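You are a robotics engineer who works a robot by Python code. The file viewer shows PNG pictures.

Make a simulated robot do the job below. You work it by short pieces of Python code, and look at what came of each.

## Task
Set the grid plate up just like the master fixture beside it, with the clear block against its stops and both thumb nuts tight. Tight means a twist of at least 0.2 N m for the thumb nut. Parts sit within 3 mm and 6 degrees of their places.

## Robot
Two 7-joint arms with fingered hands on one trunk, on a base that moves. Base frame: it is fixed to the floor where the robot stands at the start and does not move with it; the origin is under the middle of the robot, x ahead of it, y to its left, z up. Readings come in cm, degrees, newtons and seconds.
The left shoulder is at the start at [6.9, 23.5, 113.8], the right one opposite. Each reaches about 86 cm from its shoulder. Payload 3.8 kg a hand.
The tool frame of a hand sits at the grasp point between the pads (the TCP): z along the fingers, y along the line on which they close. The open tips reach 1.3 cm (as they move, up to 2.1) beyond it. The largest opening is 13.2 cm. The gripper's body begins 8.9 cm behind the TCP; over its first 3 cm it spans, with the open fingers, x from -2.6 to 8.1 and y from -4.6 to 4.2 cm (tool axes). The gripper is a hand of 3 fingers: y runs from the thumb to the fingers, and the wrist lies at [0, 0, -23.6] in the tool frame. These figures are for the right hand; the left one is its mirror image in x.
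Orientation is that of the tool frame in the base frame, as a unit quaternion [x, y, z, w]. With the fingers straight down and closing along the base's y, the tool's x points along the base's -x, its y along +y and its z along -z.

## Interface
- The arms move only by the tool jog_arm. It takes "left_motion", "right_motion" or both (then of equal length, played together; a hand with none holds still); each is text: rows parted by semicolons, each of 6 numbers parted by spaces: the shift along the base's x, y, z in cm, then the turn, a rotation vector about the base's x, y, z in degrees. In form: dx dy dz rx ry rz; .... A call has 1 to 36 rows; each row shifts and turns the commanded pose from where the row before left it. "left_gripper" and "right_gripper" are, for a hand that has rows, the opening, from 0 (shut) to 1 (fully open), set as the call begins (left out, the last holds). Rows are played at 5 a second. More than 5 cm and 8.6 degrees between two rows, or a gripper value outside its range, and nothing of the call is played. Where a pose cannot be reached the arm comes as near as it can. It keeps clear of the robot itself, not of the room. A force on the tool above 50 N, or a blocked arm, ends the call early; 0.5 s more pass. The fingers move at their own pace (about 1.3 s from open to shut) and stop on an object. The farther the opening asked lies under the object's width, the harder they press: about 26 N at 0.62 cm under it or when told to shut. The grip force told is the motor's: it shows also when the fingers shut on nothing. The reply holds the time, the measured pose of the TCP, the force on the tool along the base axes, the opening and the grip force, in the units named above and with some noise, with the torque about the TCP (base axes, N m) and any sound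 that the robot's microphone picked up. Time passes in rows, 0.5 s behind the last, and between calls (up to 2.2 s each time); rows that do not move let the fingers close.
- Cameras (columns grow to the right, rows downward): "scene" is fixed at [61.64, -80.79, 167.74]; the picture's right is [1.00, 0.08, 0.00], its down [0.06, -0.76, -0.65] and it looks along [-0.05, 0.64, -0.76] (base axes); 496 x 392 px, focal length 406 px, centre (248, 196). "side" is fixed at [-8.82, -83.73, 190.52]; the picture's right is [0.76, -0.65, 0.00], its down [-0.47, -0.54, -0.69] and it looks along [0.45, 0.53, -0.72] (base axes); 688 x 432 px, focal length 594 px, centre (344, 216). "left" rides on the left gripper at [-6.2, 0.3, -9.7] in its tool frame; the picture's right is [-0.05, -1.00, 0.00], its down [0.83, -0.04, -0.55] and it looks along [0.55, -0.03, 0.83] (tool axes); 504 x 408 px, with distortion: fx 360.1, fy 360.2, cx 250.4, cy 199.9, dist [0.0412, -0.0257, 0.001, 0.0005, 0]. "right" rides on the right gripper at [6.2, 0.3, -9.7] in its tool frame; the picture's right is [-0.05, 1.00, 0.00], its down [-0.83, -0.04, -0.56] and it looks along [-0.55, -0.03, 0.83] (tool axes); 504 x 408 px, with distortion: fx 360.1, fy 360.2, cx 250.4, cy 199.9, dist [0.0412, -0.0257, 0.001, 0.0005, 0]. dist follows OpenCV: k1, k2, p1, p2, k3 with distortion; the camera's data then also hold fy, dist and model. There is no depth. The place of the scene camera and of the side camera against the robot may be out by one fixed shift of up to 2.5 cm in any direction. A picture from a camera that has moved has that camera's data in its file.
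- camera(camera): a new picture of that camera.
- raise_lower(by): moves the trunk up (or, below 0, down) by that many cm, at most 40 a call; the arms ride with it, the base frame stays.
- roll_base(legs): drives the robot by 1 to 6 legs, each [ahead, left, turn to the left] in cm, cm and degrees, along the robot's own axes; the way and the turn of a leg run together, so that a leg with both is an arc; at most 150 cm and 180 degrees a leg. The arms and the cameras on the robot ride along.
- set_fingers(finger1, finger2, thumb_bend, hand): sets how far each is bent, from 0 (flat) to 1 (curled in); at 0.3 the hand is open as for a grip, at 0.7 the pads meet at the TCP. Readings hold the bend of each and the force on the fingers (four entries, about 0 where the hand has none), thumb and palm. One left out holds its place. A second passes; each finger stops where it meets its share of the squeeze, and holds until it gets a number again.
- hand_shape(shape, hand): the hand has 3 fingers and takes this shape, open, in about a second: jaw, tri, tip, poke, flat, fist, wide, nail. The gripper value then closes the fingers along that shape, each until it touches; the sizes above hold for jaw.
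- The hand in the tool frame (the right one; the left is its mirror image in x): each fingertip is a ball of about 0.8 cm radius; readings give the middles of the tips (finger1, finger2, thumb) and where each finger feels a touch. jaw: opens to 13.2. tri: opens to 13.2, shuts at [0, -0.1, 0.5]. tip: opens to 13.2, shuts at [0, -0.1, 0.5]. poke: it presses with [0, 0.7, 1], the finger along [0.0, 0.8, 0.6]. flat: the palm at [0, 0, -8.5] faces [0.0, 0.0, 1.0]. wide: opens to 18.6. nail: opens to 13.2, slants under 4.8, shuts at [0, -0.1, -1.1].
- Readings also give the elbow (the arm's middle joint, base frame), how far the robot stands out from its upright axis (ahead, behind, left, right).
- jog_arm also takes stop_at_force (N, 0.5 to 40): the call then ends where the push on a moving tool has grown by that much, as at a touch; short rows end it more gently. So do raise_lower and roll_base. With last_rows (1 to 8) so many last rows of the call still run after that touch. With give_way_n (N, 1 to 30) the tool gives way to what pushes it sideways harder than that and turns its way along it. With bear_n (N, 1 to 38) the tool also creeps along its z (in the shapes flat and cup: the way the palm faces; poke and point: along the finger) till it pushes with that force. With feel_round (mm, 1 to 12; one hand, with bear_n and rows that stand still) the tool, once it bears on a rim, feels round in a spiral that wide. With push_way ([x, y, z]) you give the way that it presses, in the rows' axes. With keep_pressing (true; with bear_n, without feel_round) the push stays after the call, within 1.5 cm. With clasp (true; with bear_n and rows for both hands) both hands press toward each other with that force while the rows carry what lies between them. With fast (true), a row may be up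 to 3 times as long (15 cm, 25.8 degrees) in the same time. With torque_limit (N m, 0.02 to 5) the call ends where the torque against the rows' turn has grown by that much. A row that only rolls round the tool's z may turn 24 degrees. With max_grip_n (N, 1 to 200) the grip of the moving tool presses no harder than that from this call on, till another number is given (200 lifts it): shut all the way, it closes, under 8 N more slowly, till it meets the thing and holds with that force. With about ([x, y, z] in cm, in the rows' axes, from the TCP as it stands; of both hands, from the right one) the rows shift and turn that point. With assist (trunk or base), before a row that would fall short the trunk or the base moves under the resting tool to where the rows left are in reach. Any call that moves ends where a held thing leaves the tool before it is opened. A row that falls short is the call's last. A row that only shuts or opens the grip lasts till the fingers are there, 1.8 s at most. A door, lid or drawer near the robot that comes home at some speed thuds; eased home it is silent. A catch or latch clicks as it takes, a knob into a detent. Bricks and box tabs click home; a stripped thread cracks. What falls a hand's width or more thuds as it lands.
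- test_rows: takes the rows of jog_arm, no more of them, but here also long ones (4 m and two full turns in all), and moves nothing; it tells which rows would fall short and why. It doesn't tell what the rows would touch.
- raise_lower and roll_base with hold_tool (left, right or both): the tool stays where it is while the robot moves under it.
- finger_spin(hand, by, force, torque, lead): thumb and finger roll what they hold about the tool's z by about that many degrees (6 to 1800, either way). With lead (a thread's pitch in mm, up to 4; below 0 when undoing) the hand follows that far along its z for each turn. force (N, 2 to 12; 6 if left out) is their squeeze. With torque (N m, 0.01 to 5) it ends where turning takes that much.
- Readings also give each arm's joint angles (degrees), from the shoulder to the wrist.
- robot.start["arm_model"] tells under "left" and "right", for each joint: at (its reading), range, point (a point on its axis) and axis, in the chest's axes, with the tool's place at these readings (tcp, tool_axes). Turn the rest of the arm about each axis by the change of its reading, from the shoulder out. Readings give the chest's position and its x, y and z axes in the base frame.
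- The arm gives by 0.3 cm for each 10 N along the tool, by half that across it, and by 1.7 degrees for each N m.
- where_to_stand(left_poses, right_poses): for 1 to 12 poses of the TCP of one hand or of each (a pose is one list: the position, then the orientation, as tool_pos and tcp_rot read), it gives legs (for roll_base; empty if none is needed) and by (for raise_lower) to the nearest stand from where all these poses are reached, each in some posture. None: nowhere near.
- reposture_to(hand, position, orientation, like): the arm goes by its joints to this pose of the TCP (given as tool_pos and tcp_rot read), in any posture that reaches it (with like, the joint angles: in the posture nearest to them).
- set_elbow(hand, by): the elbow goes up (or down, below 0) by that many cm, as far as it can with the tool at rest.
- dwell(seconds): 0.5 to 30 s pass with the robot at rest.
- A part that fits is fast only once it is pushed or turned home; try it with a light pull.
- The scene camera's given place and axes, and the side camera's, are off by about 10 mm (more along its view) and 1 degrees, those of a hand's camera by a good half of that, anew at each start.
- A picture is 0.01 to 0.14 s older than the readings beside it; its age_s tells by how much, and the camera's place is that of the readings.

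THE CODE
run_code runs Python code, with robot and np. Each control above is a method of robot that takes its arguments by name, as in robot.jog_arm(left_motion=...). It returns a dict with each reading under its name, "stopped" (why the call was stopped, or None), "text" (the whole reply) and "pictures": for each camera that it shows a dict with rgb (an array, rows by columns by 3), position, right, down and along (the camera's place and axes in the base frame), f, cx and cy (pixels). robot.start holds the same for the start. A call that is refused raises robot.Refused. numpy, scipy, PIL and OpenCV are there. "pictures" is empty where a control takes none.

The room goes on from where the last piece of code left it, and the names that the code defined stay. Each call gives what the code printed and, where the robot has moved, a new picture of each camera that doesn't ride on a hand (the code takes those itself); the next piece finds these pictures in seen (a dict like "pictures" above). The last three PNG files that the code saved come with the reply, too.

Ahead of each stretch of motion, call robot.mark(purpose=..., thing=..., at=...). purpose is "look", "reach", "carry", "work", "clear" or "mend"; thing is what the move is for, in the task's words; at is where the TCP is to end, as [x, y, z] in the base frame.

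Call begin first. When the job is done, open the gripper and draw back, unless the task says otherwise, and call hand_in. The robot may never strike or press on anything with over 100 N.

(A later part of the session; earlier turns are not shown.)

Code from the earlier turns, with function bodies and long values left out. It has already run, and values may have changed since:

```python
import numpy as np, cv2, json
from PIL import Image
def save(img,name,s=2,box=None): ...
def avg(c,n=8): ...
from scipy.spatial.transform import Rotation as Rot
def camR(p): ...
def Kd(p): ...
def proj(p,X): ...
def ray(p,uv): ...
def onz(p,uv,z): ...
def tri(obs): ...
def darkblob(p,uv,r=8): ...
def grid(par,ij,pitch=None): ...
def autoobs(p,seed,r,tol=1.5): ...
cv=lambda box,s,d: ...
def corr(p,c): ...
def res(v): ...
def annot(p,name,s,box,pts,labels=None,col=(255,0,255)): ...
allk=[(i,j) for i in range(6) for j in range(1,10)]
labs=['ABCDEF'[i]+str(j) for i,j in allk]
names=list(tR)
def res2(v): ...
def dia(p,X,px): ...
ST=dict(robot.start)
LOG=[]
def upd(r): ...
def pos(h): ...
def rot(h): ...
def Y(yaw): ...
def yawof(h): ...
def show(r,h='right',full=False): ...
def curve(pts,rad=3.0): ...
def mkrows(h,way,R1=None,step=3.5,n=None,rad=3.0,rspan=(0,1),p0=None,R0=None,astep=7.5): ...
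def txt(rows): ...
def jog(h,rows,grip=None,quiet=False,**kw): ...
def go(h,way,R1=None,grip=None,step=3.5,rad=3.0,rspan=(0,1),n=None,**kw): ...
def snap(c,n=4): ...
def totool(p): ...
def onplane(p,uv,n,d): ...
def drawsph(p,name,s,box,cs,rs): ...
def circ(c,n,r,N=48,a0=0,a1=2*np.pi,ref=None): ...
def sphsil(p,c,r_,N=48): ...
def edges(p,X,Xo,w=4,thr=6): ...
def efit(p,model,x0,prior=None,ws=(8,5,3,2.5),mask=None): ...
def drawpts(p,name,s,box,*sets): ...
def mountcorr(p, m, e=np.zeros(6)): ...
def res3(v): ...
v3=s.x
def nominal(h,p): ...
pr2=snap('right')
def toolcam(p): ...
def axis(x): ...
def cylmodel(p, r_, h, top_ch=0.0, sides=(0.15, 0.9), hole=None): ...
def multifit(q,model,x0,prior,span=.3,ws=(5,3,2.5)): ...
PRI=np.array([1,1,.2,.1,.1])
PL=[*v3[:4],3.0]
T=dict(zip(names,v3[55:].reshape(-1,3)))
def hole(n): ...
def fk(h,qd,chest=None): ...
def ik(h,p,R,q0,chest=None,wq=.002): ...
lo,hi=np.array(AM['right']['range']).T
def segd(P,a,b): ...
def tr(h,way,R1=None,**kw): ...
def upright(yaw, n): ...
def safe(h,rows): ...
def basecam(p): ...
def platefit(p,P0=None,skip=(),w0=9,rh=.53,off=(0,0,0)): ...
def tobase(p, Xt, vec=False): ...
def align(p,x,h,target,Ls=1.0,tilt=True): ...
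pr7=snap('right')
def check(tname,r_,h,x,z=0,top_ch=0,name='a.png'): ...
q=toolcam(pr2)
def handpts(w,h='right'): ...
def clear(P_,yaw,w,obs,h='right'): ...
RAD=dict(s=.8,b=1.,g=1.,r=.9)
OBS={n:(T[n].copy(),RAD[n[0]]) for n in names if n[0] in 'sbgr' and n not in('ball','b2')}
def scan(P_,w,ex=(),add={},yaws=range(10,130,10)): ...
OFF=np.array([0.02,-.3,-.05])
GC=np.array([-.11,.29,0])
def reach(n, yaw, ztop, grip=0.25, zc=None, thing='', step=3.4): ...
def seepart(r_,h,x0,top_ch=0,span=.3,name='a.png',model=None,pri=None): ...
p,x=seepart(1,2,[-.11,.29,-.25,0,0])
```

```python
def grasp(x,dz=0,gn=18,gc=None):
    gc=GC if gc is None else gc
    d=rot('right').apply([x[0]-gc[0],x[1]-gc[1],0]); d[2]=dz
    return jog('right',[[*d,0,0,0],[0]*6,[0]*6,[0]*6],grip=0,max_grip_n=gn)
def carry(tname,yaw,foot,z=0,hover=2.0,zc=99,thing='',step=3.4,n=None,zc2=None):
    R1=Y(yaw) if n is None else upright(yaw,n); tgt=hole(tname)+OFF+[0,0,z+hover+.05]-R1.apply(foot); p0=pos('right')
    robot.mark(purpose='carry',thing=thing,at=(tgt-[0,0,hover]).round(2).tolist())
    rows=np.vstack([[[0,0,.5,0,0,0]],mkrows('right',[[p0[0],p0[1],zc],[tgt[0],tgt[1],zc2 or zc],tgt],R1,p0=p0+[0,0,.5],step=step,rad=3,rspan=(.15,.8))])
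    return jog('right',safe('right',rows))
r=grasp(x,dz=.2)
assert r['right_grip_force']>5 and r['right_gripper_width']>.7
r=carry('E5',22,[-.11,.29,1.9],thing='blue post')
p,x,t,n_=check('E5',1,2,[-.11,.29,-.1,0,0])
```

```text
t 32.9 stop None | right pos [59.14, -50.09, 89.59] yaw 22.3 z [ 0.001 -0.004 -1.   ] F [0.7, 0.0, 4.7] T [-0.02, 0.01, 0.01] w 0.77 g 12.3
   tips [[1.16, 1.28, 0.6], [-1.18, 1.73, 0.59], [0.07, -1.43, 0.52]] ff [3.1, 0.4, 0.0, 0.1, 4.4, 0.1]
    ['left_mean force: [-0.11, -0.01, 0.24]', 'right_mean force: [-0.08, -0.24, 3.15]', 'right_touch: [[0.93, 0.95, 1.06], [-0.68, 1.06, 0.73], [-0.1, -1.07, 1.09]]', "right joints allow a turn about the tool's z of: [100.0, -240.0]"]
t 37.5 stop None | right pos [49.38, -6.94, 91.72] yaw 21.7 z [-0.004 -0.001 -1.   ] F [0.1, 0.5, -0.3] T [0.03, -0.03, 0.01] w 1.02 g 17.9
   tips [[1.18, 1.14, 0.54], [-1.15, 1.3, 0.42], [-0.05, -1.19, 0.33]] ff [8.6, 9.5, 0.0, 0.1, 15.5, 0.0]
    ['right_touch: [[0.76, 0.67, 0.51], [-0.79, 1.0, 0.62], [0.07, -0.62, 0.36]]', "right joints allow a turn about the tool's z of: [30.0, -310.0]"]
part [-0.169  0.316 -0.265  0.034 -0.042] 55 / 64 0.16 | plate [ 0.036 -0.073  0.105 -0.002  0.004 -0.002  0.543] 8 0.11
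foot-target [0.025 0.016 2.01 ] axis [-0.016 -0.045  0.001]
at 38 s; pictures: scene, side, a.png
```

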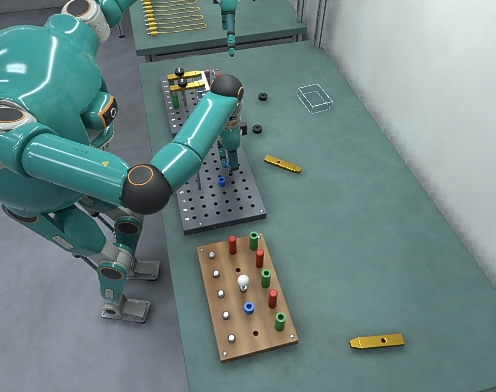

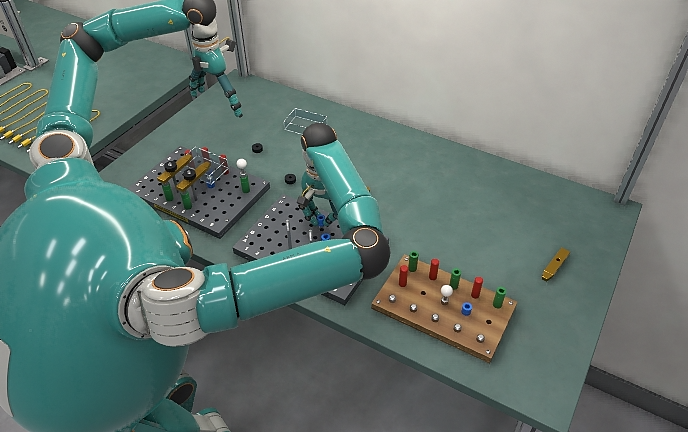

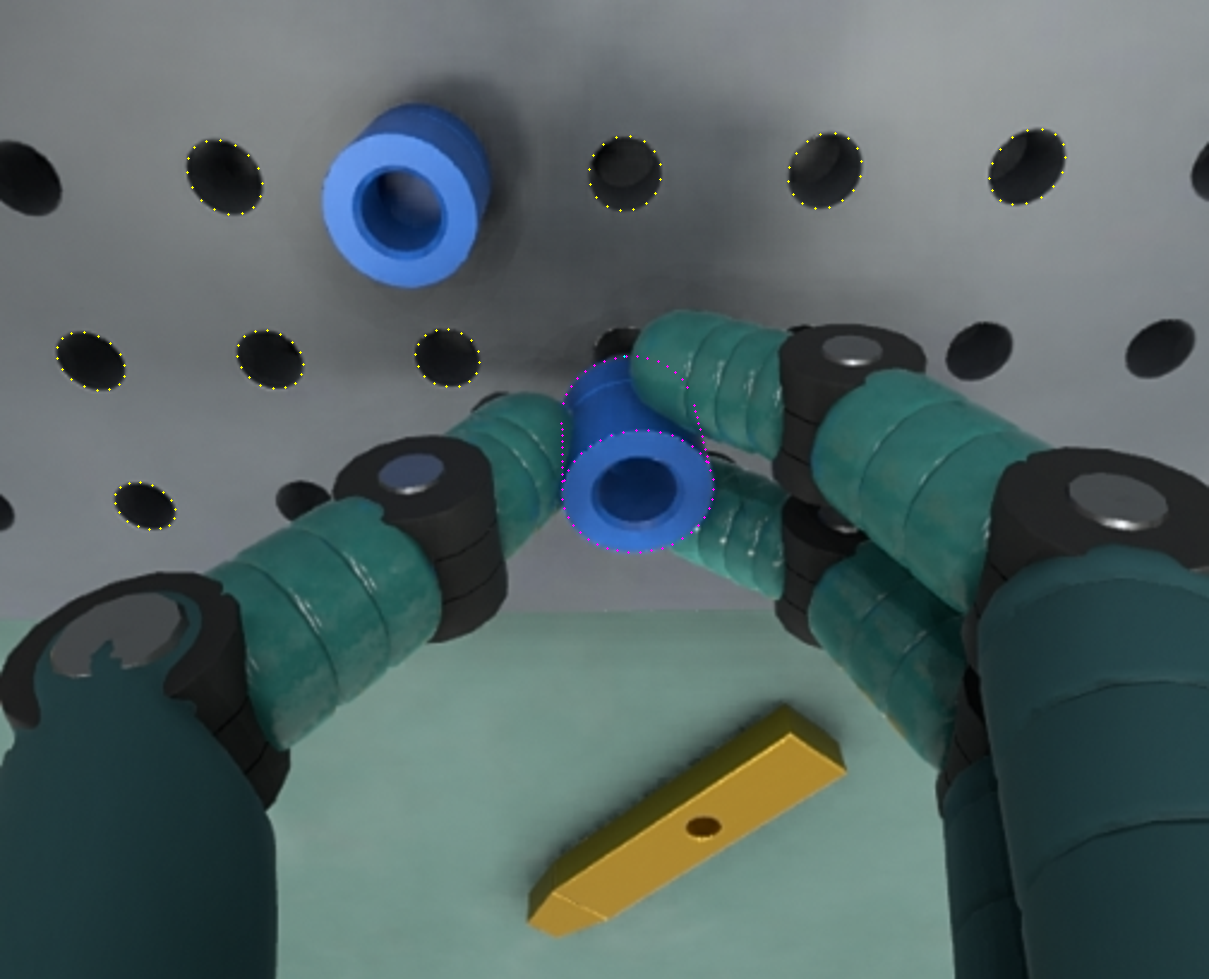

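```python
def insert(p,x,h,t,thing,over=.25,F=12,Ls=1.0,tilt=True):
    d,a=align(p,x,h,t,Ls,tilt); print('corr',d.round(3),a.round(2))
    robot.mark(purpose='work',thing=thing,at=(pos('right')+d).round(2).tolist())
    z1=min(0,d[2]+Ls+.35); rest=d[2]-z1-over; k=int(np.ceil(-rest/.25))
    rows=[[d[0]*.7,d[1]*.7,z1*.5,*(a*.7)],[d[0]*.3,d[1]*.3,z1*.5,*(a*.3)]]+[[0,0,rest/k,0,0,0]]*k
    return jog('right',rows,stop_at_force=F)
r=insert(p,x,2,t,'blue post')
p,x,t,n_=check('E5',1,2,x)
```

```text
corr [-0.059 -0.096 -2.024] [ 2.66 -1.14  0.  ]
t 39.5 stop None | right pos [49.26, -6.94, 89.62] yaw 21.8 z [ 0.014  0.043 -0.999] F [3.5, 0.4, 3.3] T [-0.02, -0.06, 0.04] w 1.02 g 17.7
   tips [[1.18, 1.14, 0.54], [-1.15, 1.3, 0.42], [-0.05, -1.19, 0.33]] ff [8.6, 10.9, 0.1, 0.0, 19.3, 0.0]
    ['right_touch: [[0.82, 0.74, 0.54], [-0.78, 1.02, 0.6], [0.09, -0.61, 0.57]]', "right joints allow a turn about the tool's z of: [30.0, -310.0]"]
part [-0.157  0.309 -0.292  0.022 -0.035] 56 / 65 0.21 | plate [ 0.016 -0.218  0.051 -0.004  0.004 -0.002  0.543] 6 0.14
foot-target [ 0.036  0.027 -0.037] axis [0.016 0.01  0.   ]
at 40 s; pictures: scene, side, a.png
```

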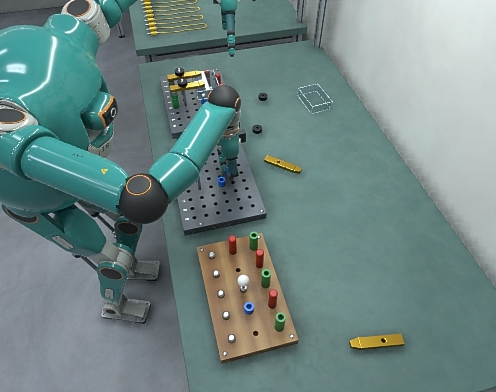

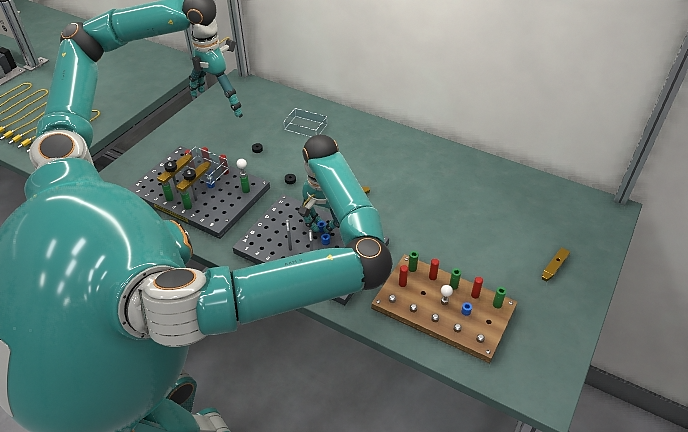

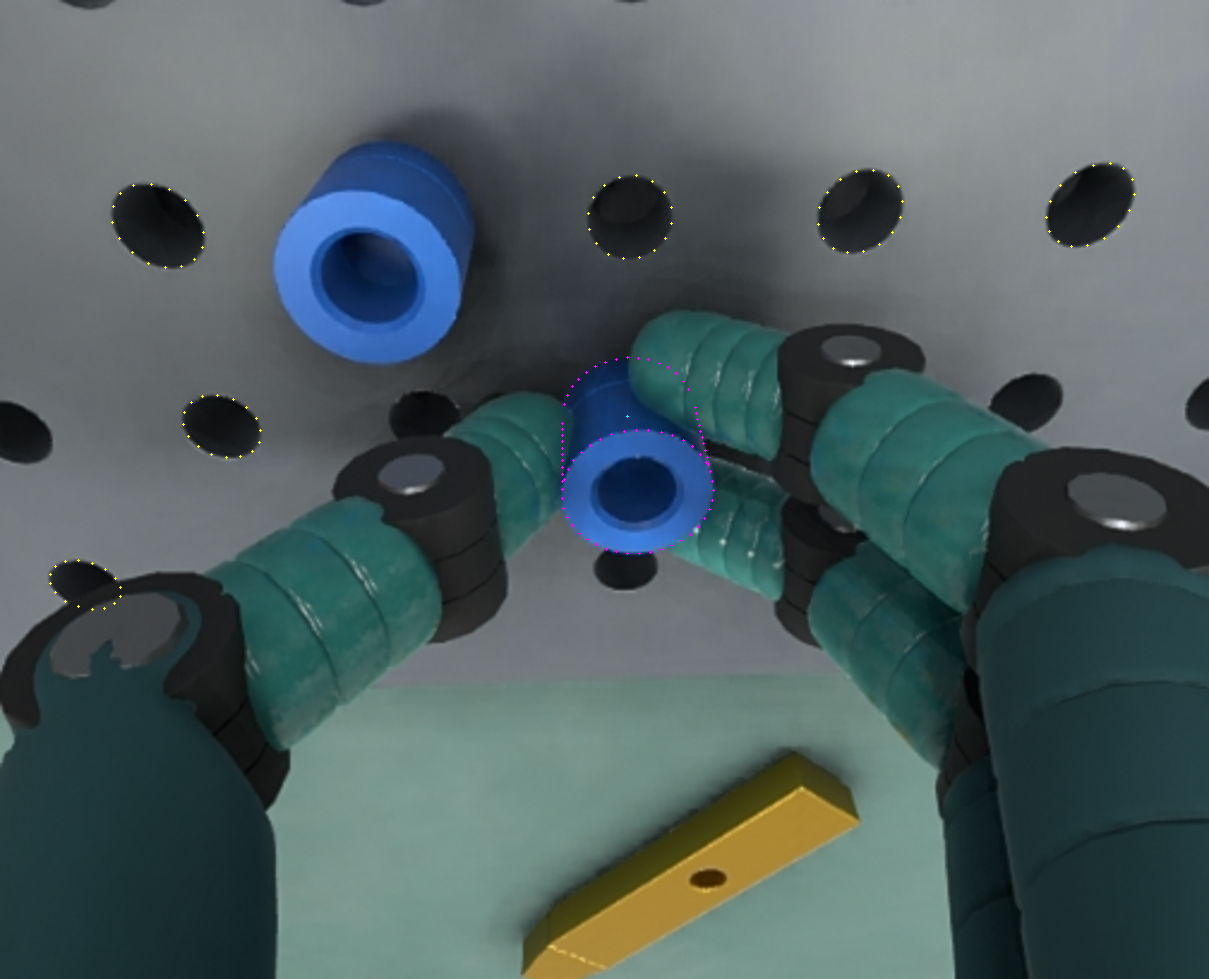

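```python
OBS['E5']=(hole('E5')+[0,0,2],1.); del OBS['g5']
def reach(n,yaw,ztop,grip=.25,zc=None,thing='',step=3.4,gc=None):
    R1=Y(yaw); gc=GC if gc is None else gc; tgt=T[n]+OFF-R1.apply(gc+[0,0,ztop]); p0=pos('right')
    zc=zc or 98.5
    robot.mark(purpose='reach',thing=thing,at=tgt.round(2).tolist())
    rows=mkrows('right',[[p0[0],p0[1],max(zc,p0[2]+3)],[tgt[0],tgt[1],97.5],tgt],R1,step=step,rad=3,rspan=(.15,.8),p0=p0+[0,0,.15])
    rows=np.vstack([[[0,0,.15,0,0,0]],rows]); safe('right',rows)
    return jog('right',rows,grip=grip)
scan(T['g5']-[0,0,.5],3.3)
r=reach('g5',80,-.5,thing='green post',zc=99.5); print(r['right_joint angles'])
p,x=seepart(1,5,[-.11,.29,-.5,0,0])
```

```text
10:-0.4r4 20:-0.1r4 30:-0.5r4 40:-0.5r4 50:-0.2r4 60:0.3r4 70:0.9r4 80:1.5r4 90:2.0r4 100:2.4r4 110:2.8r4 120:3.2r4
t 43.8 stop None | right pos [63.79, -47.83, 95.72] yaw 80.0 z [-0.001  0.007 -1.   ] F [-0.3, 0.2, -0.6] T [0.0, -0.01, 0.0] w 3.37 g 0.0
   tips [[1.25, 2.32, 0.51], [-1.17, 2.41, 0.5], [-0.09, -2.5, 0.41]] ff [0.1, 0.0, 0.1, 0.0, 0.0, 0.1]
    ['right hand out of reach, approached as far as the arm can: row 18 (row 18: the arm is stretched; short by 0.5 cm and 0.0 degrees)', "right joints allow a turn about the tool's z of: [180.0, -170.0]"]
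[105.1, 50.7, -59.3, 9.8, -103.0, 96.6, -8.2]
part [ 0.148 -0.04  -1.28  -0.025 -0.005] 37 / 48 0.27
at 44 s; pictures: scene, side, a.png
```

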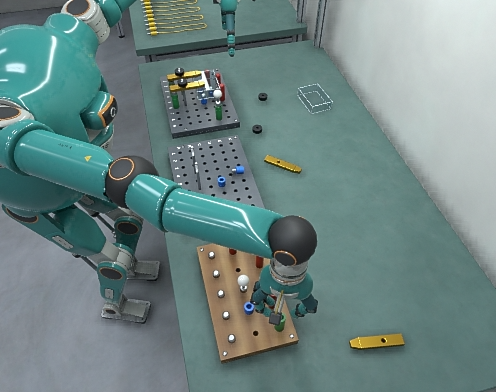

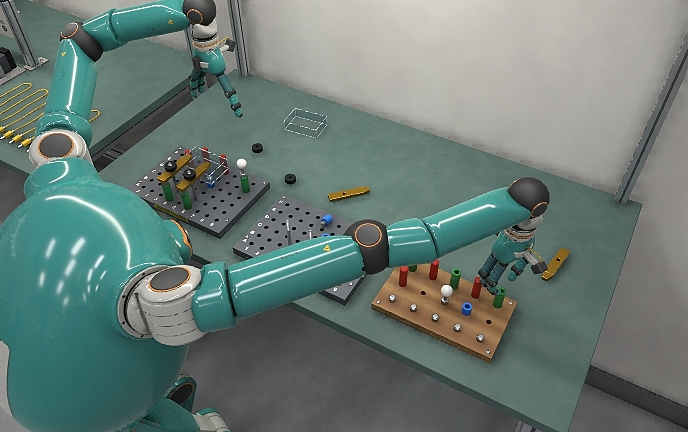

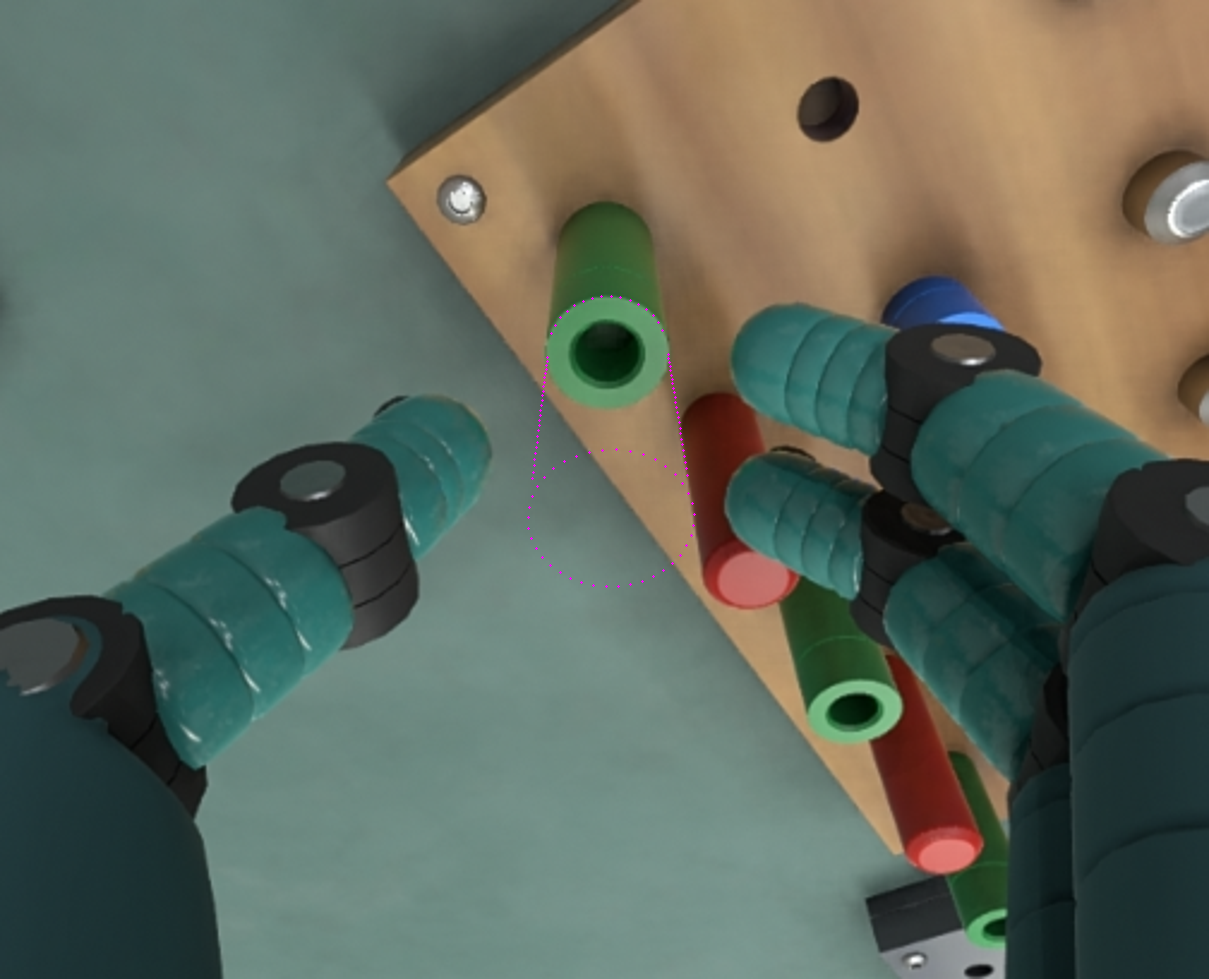

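```python
print(LOG[-1]['text'])
sc=corr(avg('scene'),v3[7:13]); sd=corr(avg('side'),v3[13:19])
annot(sc,'a.png',12,(195,140,275,205),grid(PL,allk),labs)
annot(sd,'b.png',12,(285,190,365,255),grid(PL,allk),labs)
```

```text
t: 43.8
left_tool_pos: [46.08, 29.12, 107.82]
left_tcp_rot: [-0.085, 0.996, 0.001, 0.0]
left_contact_force: [-0.5, 0.4, -0.4]
left_torque: [0.01, 0.03, 0.01]
left_gripper_width: 13.21
left_grip_force: 0.2
left_shape: jaw
left_bend: [0.3, 0.3, 0.3]
left_finger forces: [0.1, 0.0, 0.0, 0.1, 0.0, 0.1]
left_fingertips: [[-1.17, 7.44, 0.49], [1.25, 7.37, 0.46], [0.0, -7.59, 0.38]]
left_joint angles: [110.9, 83.5, -63.9, 102.9, -70.9, 104.9, -31.6]
left_elbow: [25.0, 48.38, 123.04]
right_tool_pos: [63.79, -47.83, 95.72]
right_tcp_rot: [-0.643, 0.766, 0.003, 0.002]
right_contact_force: [-0.3, 0.2, -0.6]
right_torque: [0.0, -0.01, 0.0]
right_gripper_width: 3.37
right_grip_force: 0.0
right_shape: jaw
right_bend: [0.6, 0.6, 0.6]
right_finger forces: [0.1, 0.0, 0.1, 0.0, 0.0, 0.1]
right_fingertips: [[1.25, 2.32, 0.51], [-1.17, 2.41, 0.5], [-0.09, -2.5, 0.41]]
right_joint angles: [105.1, 50.7, -59.3, 9.8, -103.0, 96.6, -8.2]
right_elbow: [36.84, -35.76, 116.75]
right hand out of reach, approached as far as the arm can: row 18 (row 18: the arm is stretched; short by 0.5 cm and 0.0 degrees)
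right joints allow a turn about the tool's z of: [180.0, -170.0]
trunk travel left (down, up): [-42.4, 5.7]
robot x, y, heading: [-0.23, -0.26, -0.1]
stands out: [70.7, 28.0, 55.5, 56.6]
chest position: [2.2, -0.04, 112.78]
chest axes: [[0.9391, 0.0001, -0.3437], [0.0, 1.0, 0.0003], [0.3437, -0.0003, 0.9391]]
at 44 s; pictures: a.png, b.png
```

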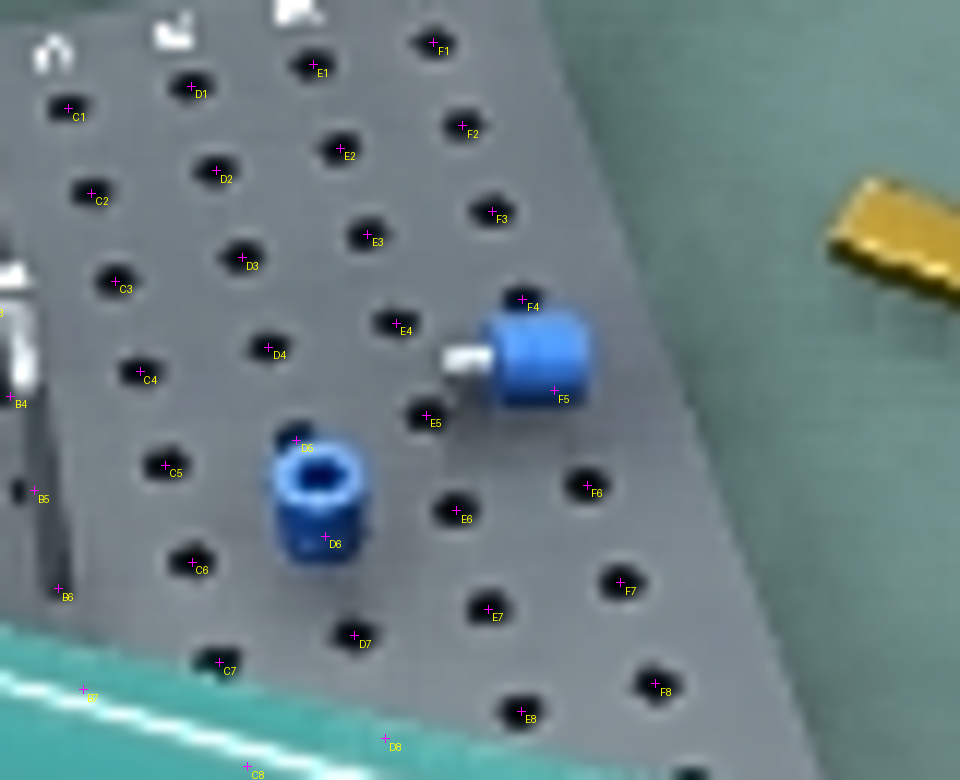

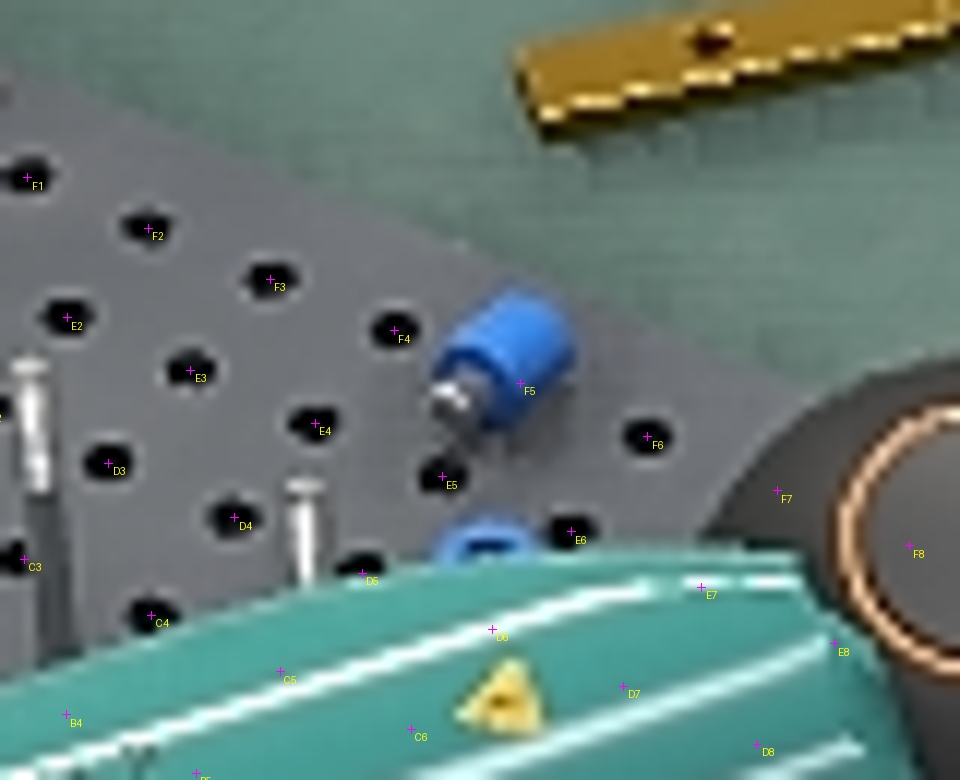

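```python
save(sc,'a.png',7,(240,75,345,185)); save(sd,'b.png',7,(240,100,385,210))
im=np.hstack([np.array(Image.fromarray(sc['rgb']).crop((340,315,415,370)).resize((750,550),Image.BICUBIC)),np.array(Image.fromarray(sd['rgb']).crop((530,235,585,290)).resize((550,550),Image.BICUBIC))]); Image.fromarray(im).save('c.png')
E_=onz(sc,[(188,391),(139,63),(165,235)],86); print(E_,E_[:,:2]@[np.cos(PL[3]),np.sin(PL[3])])
```

```text
[[ 47.17575459 -61.00490051  86.        ]
 [  9.61423977  48.2473999   86.        ]
 [ 35.26089217 -26.12540769  86.        ]] [24.21622676 25.10442626 24.57230879]
at 44 s; pictures: a.png, b.png, c.png
```

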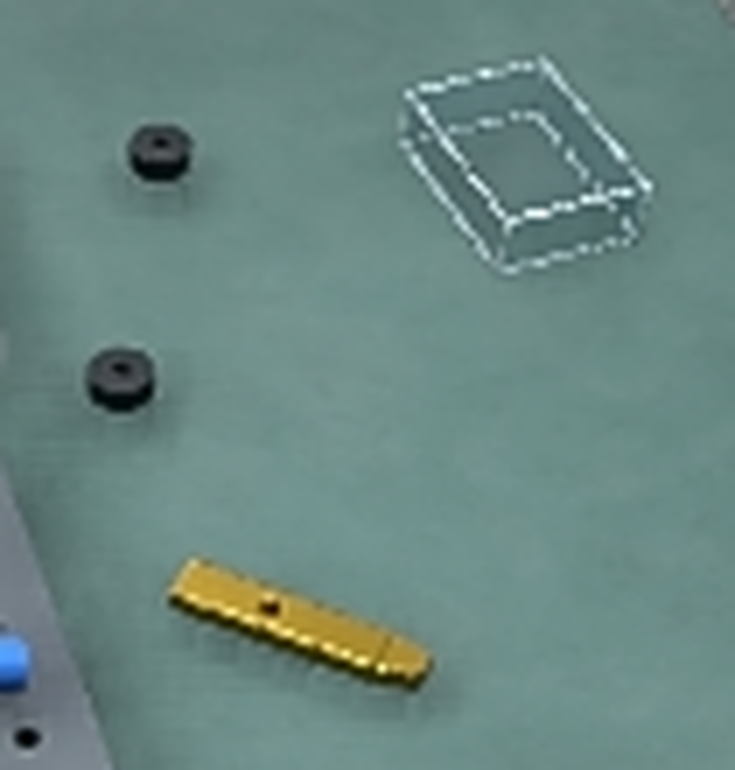

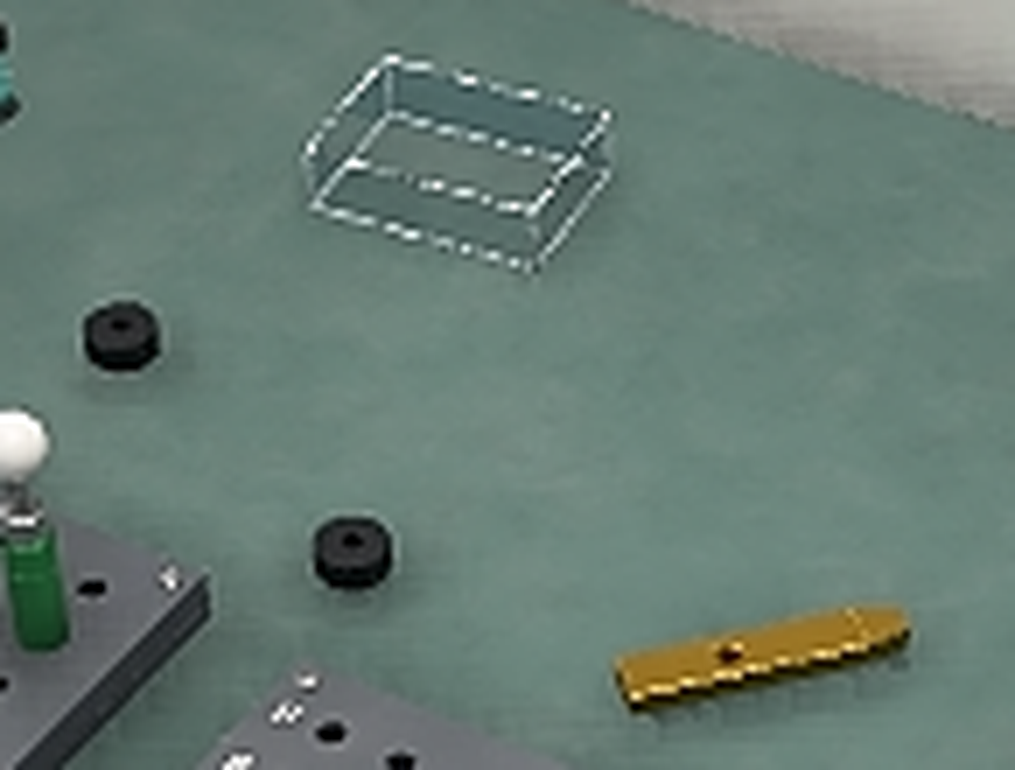

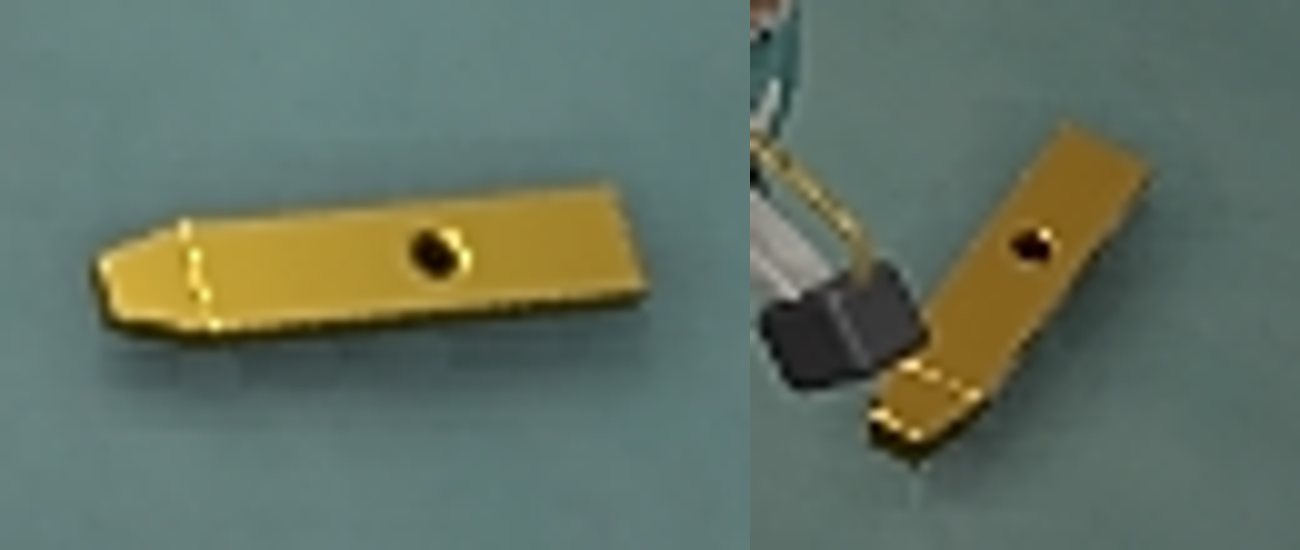

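```python
a_=cv((240,75),7,dict(n1=(121,369),n2=(160,143),k1h=(270,607),k1n=(424,668),k1a=(192,558),k1b=(168,590),B1=(406,95),B2=(544,61),B3=(651,187),B4=(510,221),b4=(507,271)))
b_=cv((240,100),7,dict(n1=(353,541),n2=(121,325),k1h=(730,654),k1n=(906,618),k1a=(615,662),k1b=(632,697),B1=(305,153),B2=(388,59),B3=(610,116),B4=(533,210),b4=(533,268)))
a_.update(cv((340,315),10,dict(k2h=(437,254),k2n=(103,285),k2a=(610,183),k2b=(646,287)))); b_.update(cv((530-75,235),10,dict(k2h=(1033,245),k2n=(895,426),k2a=(1068,122),k2b=(1150,165))))
a_.update(cv((195,140),12,dict(sp=(446,358),bl=(538,358)))); b_.update(cv((285,190),12,dict(sp=(448,400),bl=(502,361))))
W={}
for k in a_:
    W[k],e=tri([(sc,a_[k]),(sd,b_[k])]); print(k,W[k].round(2),e)
print('block',np.linalg.norm(W['B1']-W['B2']),np.linalg.norm(W['B2']-W['B3']),np.degrees(np.arctan2(*(W['B2']+W['B3']-W['B1']-W['B4'])[[1,0]])))
def chestat(x,y,hd):
    Rz=Rot.from_euler('z',hd,degrees=True).as_matrix(); return np.array([x,y,0])+Rz@np.array([2.45,.25,112.8]),Rz@np.array(ST['chest axes']).T
def Rt(yaw,tilt): return Y(yaw)*Rot.from_euler('y',tilt,degrees=True)
tasks={'g5':([63.9,-48,98],Y(80)),'A4':([36.9,-7.7,92.5],Y(20)),'A4hi':([36.9,-7.7,101],Y(20)),'A6':([38.9,-13.4,92.5],Y(35)),'B4nut':([39.8,-6.7,97],Y(60)),'E3':([47.3,-1,93],Y(20)),'s1':([47.8,-32.5,89],Y(20)),'k2':([*W['k2h'][:2]-[1,0],87.5],Y(185)),'blue':([51.7,-6,89.3],Rt(188,-30))}
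print(Rt(188,-30).as_matrix().round(2))
for st in [(0,0,0),(7.5,-7.5,15),(6,-10,0),(10,-14,10),(13,-20,19),(15,-25,19),(10,-20,10)]:
    ch=chestat(*st); out=[]
    for k,(P_,R_) in tasks.items():
        best=None
        for j7 in (120,-20):
            q_,e=ik('right',np.array(P_,float),R_,np.array([105,60,-70,90,-85,90,j7],float),ch)
            m=np.minimum(q_-lo,hi-q_)
            if best is None or e<best[0]-.01: best=(e,m.min(),m.argmin()+1)
        out.append('%s:%s'%(k,'X%.0f'%best[0] if best[0]>.1 else '%d(j%d)'%best[1:]))
    print(st,'edge dist %.0f'%(24.6-st[0]*.944-st[1]*.331),' '.join(out))
```

```text
n1 [55.17 14.3  87.42] [array([ 0. , -0.1]), array([0. , 0.1])]
n2 [55.92 30.72 87.4 ] [array([ 0. , -0.1]), array([0. , 0.2])]
k1h [62.12  0.58 87.07] [array([ 0., -0.]), array([0., 0.])]
k1n [68.34 -2.19 86.99] [array([ 0. , -0.2]), array([0.1, 0.2])]
k1a [58.82  3.25 86.89] [array([-0.1,  0.2]), array([-0.1, -0.2])]
k1b [57.96  1.19 87.08] [array([-0.,  0.]), array([-0., -0.])]
B1 [67.38 33.81 88.55] [array([ 0. , -0.1]), array([0. , 0.2])]
B2 [73.93 36.8  88.67] [array([-0.,  0.]), array([-0., -0.])]
B3 [78.58 27.62 88.51] [array([ 0. , -0.1]), array([0. , 0.1])]
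B4 [72.1  24.62 88.53] [array([ 0.1, -0.2]), array([0. , 0.2])]
b4 [72.36 25.18 85.19] [array([-0.,  0.]), array([-0., -0.])]
k2h [ 85.08 -48.44  86.89] [array([ 0. , -0.3]), array([0.1, 0.2])]
k2n [ 78.28 -49.62  86.91] [array([ 0. , -0.3]), array([0.2, 0.2])]
k2a [ 88.76 -46.75  87.02] [array([ 0. , -0.2]), array([0.1, 0.1])]
k2b [ 89.2  -48.76  86.87] [array([ 0. , -0.3]), array([0.2, 0.2])]
sp [49.71 -5.95 89.55] [array([ 0. , -0.1]), array([0. , 0.1])]
bl [51.69 -5.17 88.81] [array([-0. ,  0.2]), array([-0.1, -0.2])]
block 7.202761253326538 10.293985188270097 24.68061101326226
[[ 0.86  0.14 -0.5 ]
 [ 0.12 -0.99 -0.07]
 [-0.5   0.   -0.87]]
(0, 0, 0) edge dist 25 g5:X0 A4:8(j7) A4hi:10(j7) A6:18(j4) B4nut:22(j6) E3:23(j7) s1:34(j6) k2:X15 blue:1(j6)
(7.5, -7.5, 15) edge dist 20 g5:27(j6) A4:0(j7) A4hi:0(j7) A6:X0 B4nut:9(j4) E3:0(j7) s1:6(j4) k2:X4 blue:7(j6)
(6, -10, 0) edge dist 22 g5:19(j6) A4:0(j7) A4hi:0(j7) A6:11(j7) B4nut:23(j6) E3:10(j7) s1:21(j4) k2:X8 blue:4(j6)
(10, -14, 10) edge dist 20 g5:24(j6) A4:0(j7) A4hi:0(j7) A6:0(j7) B4nut:20(j7) E3:0(j7) s1:4(j4) k2:X2 blue:8(j6)
(13, -20, 19) edge dist 19 g5:29(j4) A4:0(j1) A4hi:X1 A6:0(j7) B4nut:9(j7) E3:0(j7) s1:X2 k2:30(j6) blue:12(j6)
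(15, -25, 19) edge dist 19 g5:23(j4) A4:0(j7) A4hi:X0 A6:0(j7) B4nut:9(j7) E3:0(j7) s1:X2 k2:30(j6) blue:13(j6)
(10, -20, 10) edge dist 22 g5:23(j6) A4:0(j7) A4hi:0(j7) A6:0(j7) B4nut:22(j7) E3:0(j7) s1:7(j4) k2:X1 blue:8(j6)
at 44 s; pictures: none, as the robot has not moved
```

```python
tgt=T['g5']+OFF-Y(80).apply(GC+[0,0,-.5])
robot.mark(purpose='reach',thing='green post',at=tgt.round(2).tolist())
r=upd(robot.roll_base(legs=[[2,-2.5,0]],hold_tool='right')); show(r); print(r['robot x, y, heading'],r['right_joint angles'])
p,x=seepart(1,5,[.3,0,2.5,0,0],pri=np.array([1,1,.5,.03,.03]))
print(tobase(p,x[:3]),T['g5'],pos('right')+rot('right').apply(x[:3]))
```

```text
t 45.0 stop None | right pos [64.05, -47.8, 95.87] yaw 80.0 z [-0.002  0.006 -1.   ] F [-0.2, -0.2, 0.0] T [0.02, 0.01, -0.02] w 3.37 g 0.1
   tips [[1.25, 2.32, 0.51], [-1.17, 2.41, 0.5], [-0.09, -2.5, 0.41]] ff [0.0, 0.0, 0.1, 0.0, 0.1, 0.1]
    ['cut short: leg 1']
[-0.06, -0.32, 0.0] [107.7, 47.1, -67.4, 1.4, -96.7, 95.5, -12.2]
part [ 0.368  0.059  3.214  0.009 -0.003] 93 / 105 0.15
[ 63.69174217 -47.82510683  92.65810862] [ 63.85927567 -47.763817    92.743756  ] [ 63.92030644 -48.13297844  92.65464778]
at 45 s; pictures: scene, side, a.png
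```

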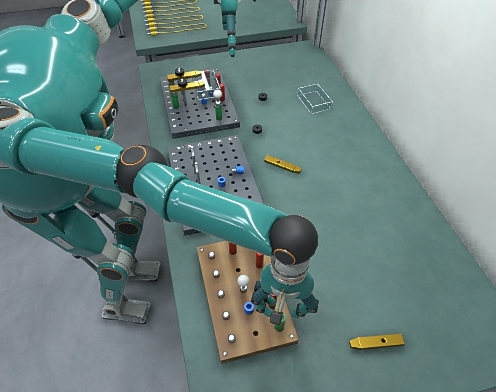

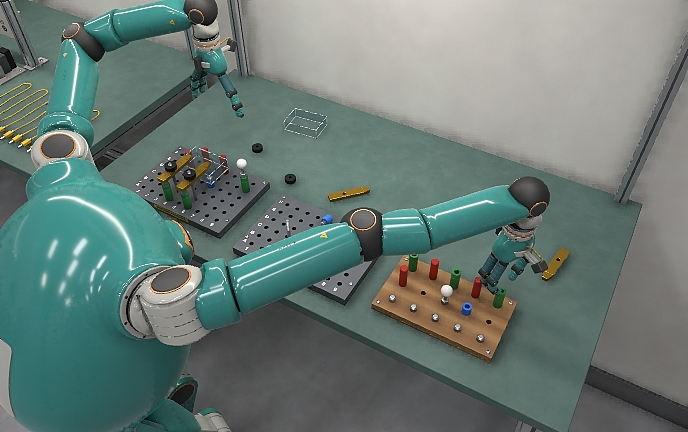

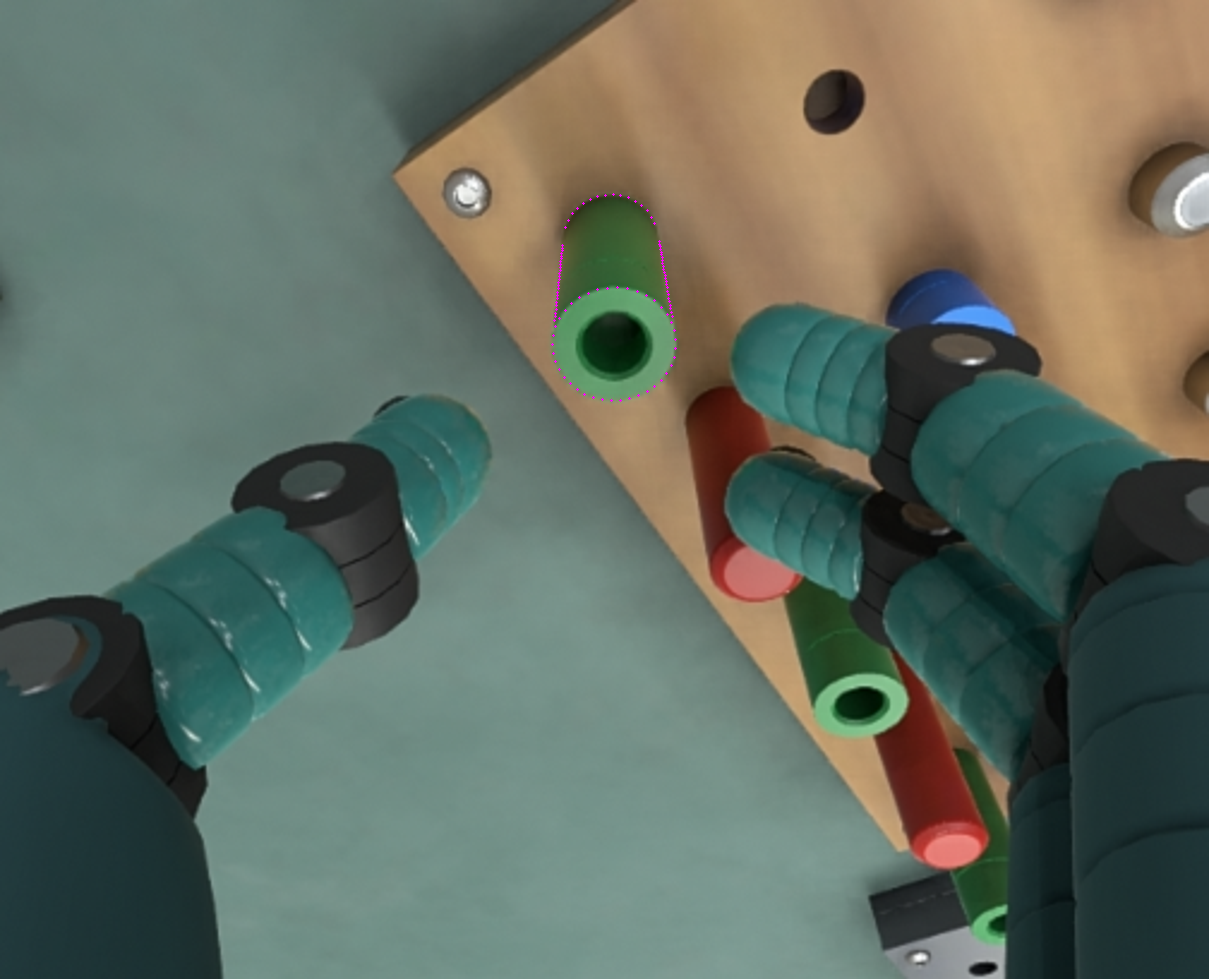

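```python
g5=pos('right')+rot('right').apply(x[:3])
tgt=g5-Y(80).apply(GC+[0,0,-.5])
robot.mark(purpose='reach',thing='green post',at=tgt.round(2).tolist())
r=upd(robot.roll_base(legs=[[2,-2.2,0]])); show(r); print(r['robot x, y, heading'],r['right_joint angles'])
rows=safe('right',mkrows('right',[[tgt[0],tgt[1],95.6],tgt],Y(80),step=1.2,rad=1.0))
r=jog('right',rows); print(r['right_joint angles'])
p,x=seepart(1,5,[-.11,.29,-.5,0,0])
```

```text
t 46.5 stop None | right pos [65.91, -49.93, 95.85] yaw 80.0 z [-0.002  0.006 -1.   ] F [-0.4, -0.8, -0.2] T [0.0, 0.02, 0.0] w 3.37 g 0.1
   tips [[1.25, 2.32, 0.51], [-1.17, 2.41, 0.5], [-0.09, -2.5, 0.41]] ff [0.0, 0.1, 0.0, 0.0, 0.0, 0.0]
[2.14, -2.76, -0.3] [107.7, 47.1, -67.4, 1.4, -96.7, 95.5, -12.1]
Traceback (most recent call last):
  File "code34", line 6, in <module>
    rows=safe('right',mkrows('right',[[tgt[0],tgt[1],95.6],tgt],Y(80),step=1.2,rad=1.0))
  File "code22", line 8, in safe
    if not t.startswith('every row'): raise RuntimeError(t)
                                      ^^^^^^^^^^^^^^^^^^^^^
RuntimeError: right hand would fall short: row 2, 3, 6 (row 2: joint 4 at its end (1 is at the shoulder); short by 1.0 cm and 0.0 degrees; another posture of the arm reaches the last pose; with assist the robot looks for a place from which the rows are in reach)
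right fingertips at the last pose, as now bent (base frame): [[61.7, -49.1, 91.7], [62.1, -46.7, 91.7], [66.7, -48.7, 91.8]]
at 46 s; pictures: scene, side
```

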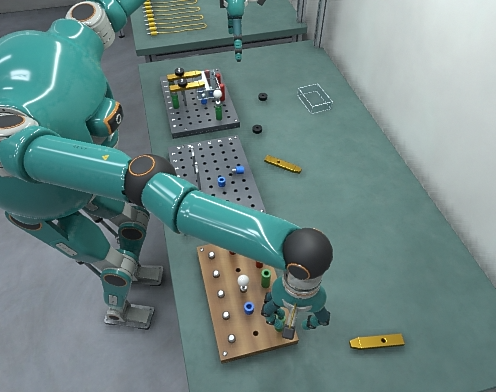

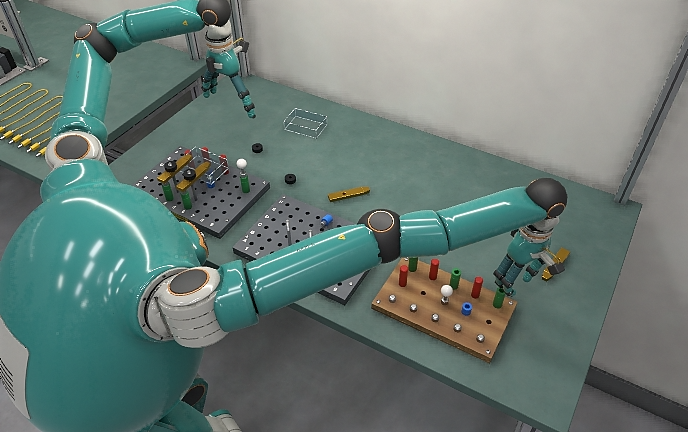

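```python
qa=np.array(ST['right_joint angles']); P1=np.array([tgt[0],tgt[1],96.2])
qb,e=ik('right',P1,Y(80),np.array([104,60,-67,35,-90,95,10.])); print(qb.round(0),e)
print(np.array([fk('right',qa+(qb-qa)*t)[0] for t in np.linspace(0,1,6)]).round(1))
r=upd(robot.reposture_to(hand='right',position=P1.tolist(),orientation=Y(80).as_quat().tolist(),like=qb.round(1).tolist())); show(r); print(r['right_joint angles'])
p,x=seepart(1,5,[-.11,.29,3.5,0,0],pri=np.array([1,1,.5,.03,.03]))
d=rot('right').apply(x[:3]-GC-[0,0,-.5]); print(d)
assert np.linalg.norm(d[:2])<.6 and -4.6<d[2]<-2.5
rows=safe('right',mkrows('right',[pos('right')+[d[0],d[1],-1],pos('right')+d],step=1.2,rad=1.0))
r=jog('right',rows); print(r['right_joint angles'])
p,x=seepart(1,5,[-.11,.29,-.5,0,0])
```

```text
[100.  66. -68.  44. -89.  96.  11.] 0.0004227842743967148
[[ 66.1 -49.9  95.9]
 [ 66.5 -49.9  96.1]
 [ 66.5 -49.7  96.2]
 [ 66.2 -49.3  96.3]
 [ 65.4 -48.9  96.3]
 [ 64.2 -48.3  96.2]]
t 48.4 stop None | right pos [64.17, -48.3, 96.03] yaw 80.2 z [-0.    -0.003 -1.   ] F [-0.1, -0.1, -0.1] T [-0.01, 0.0, -0.03] w 3.37 g 0.0
   tips [[1.25, 2.32, 0.51], [-1.17, 2.41, 0.5], [-0.09, -2.5, 0.41]] ff [0.0, 0.0, 0.0, 0.1, 0.0, 0.0]
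[100.6, 65.9, -68.1, 44.0, -88.9, 96.2, 11.0]
part [-0.176  0.332  3.497  0.004 -0.003] 99 / 105 0.12
[-0.03115792  0.0613885  -3.99696985]
t 50.2 stop None | right pos [63.98, -48.24, 92.21] yaw 80.2 z [-0.    -0.003 -1.   ] F [-0.6, 1.0, -0.6] T [-0.03, -0.02, -0.01] w 3.37 g 0.0
   tips [[1.25, 2.32, 0.51], [-1.17, 2.41, 0.5], [-0.09, -2.5, 0.41]] ff [0.0, 0.1, 0.1, 0.1, 0.0, 0.1]
    ["right joints allow a turn about the tool's z of: [160.0, -180.0]"]
[96.2, 66.0, -68.0, 46.8, -88.4, 92.0, 12.4]
part [-0.112  0.183 -0.494  0.004 -0.003] 90 / 106 0.17
at 50 s; pictures: scene, side, a.png
```

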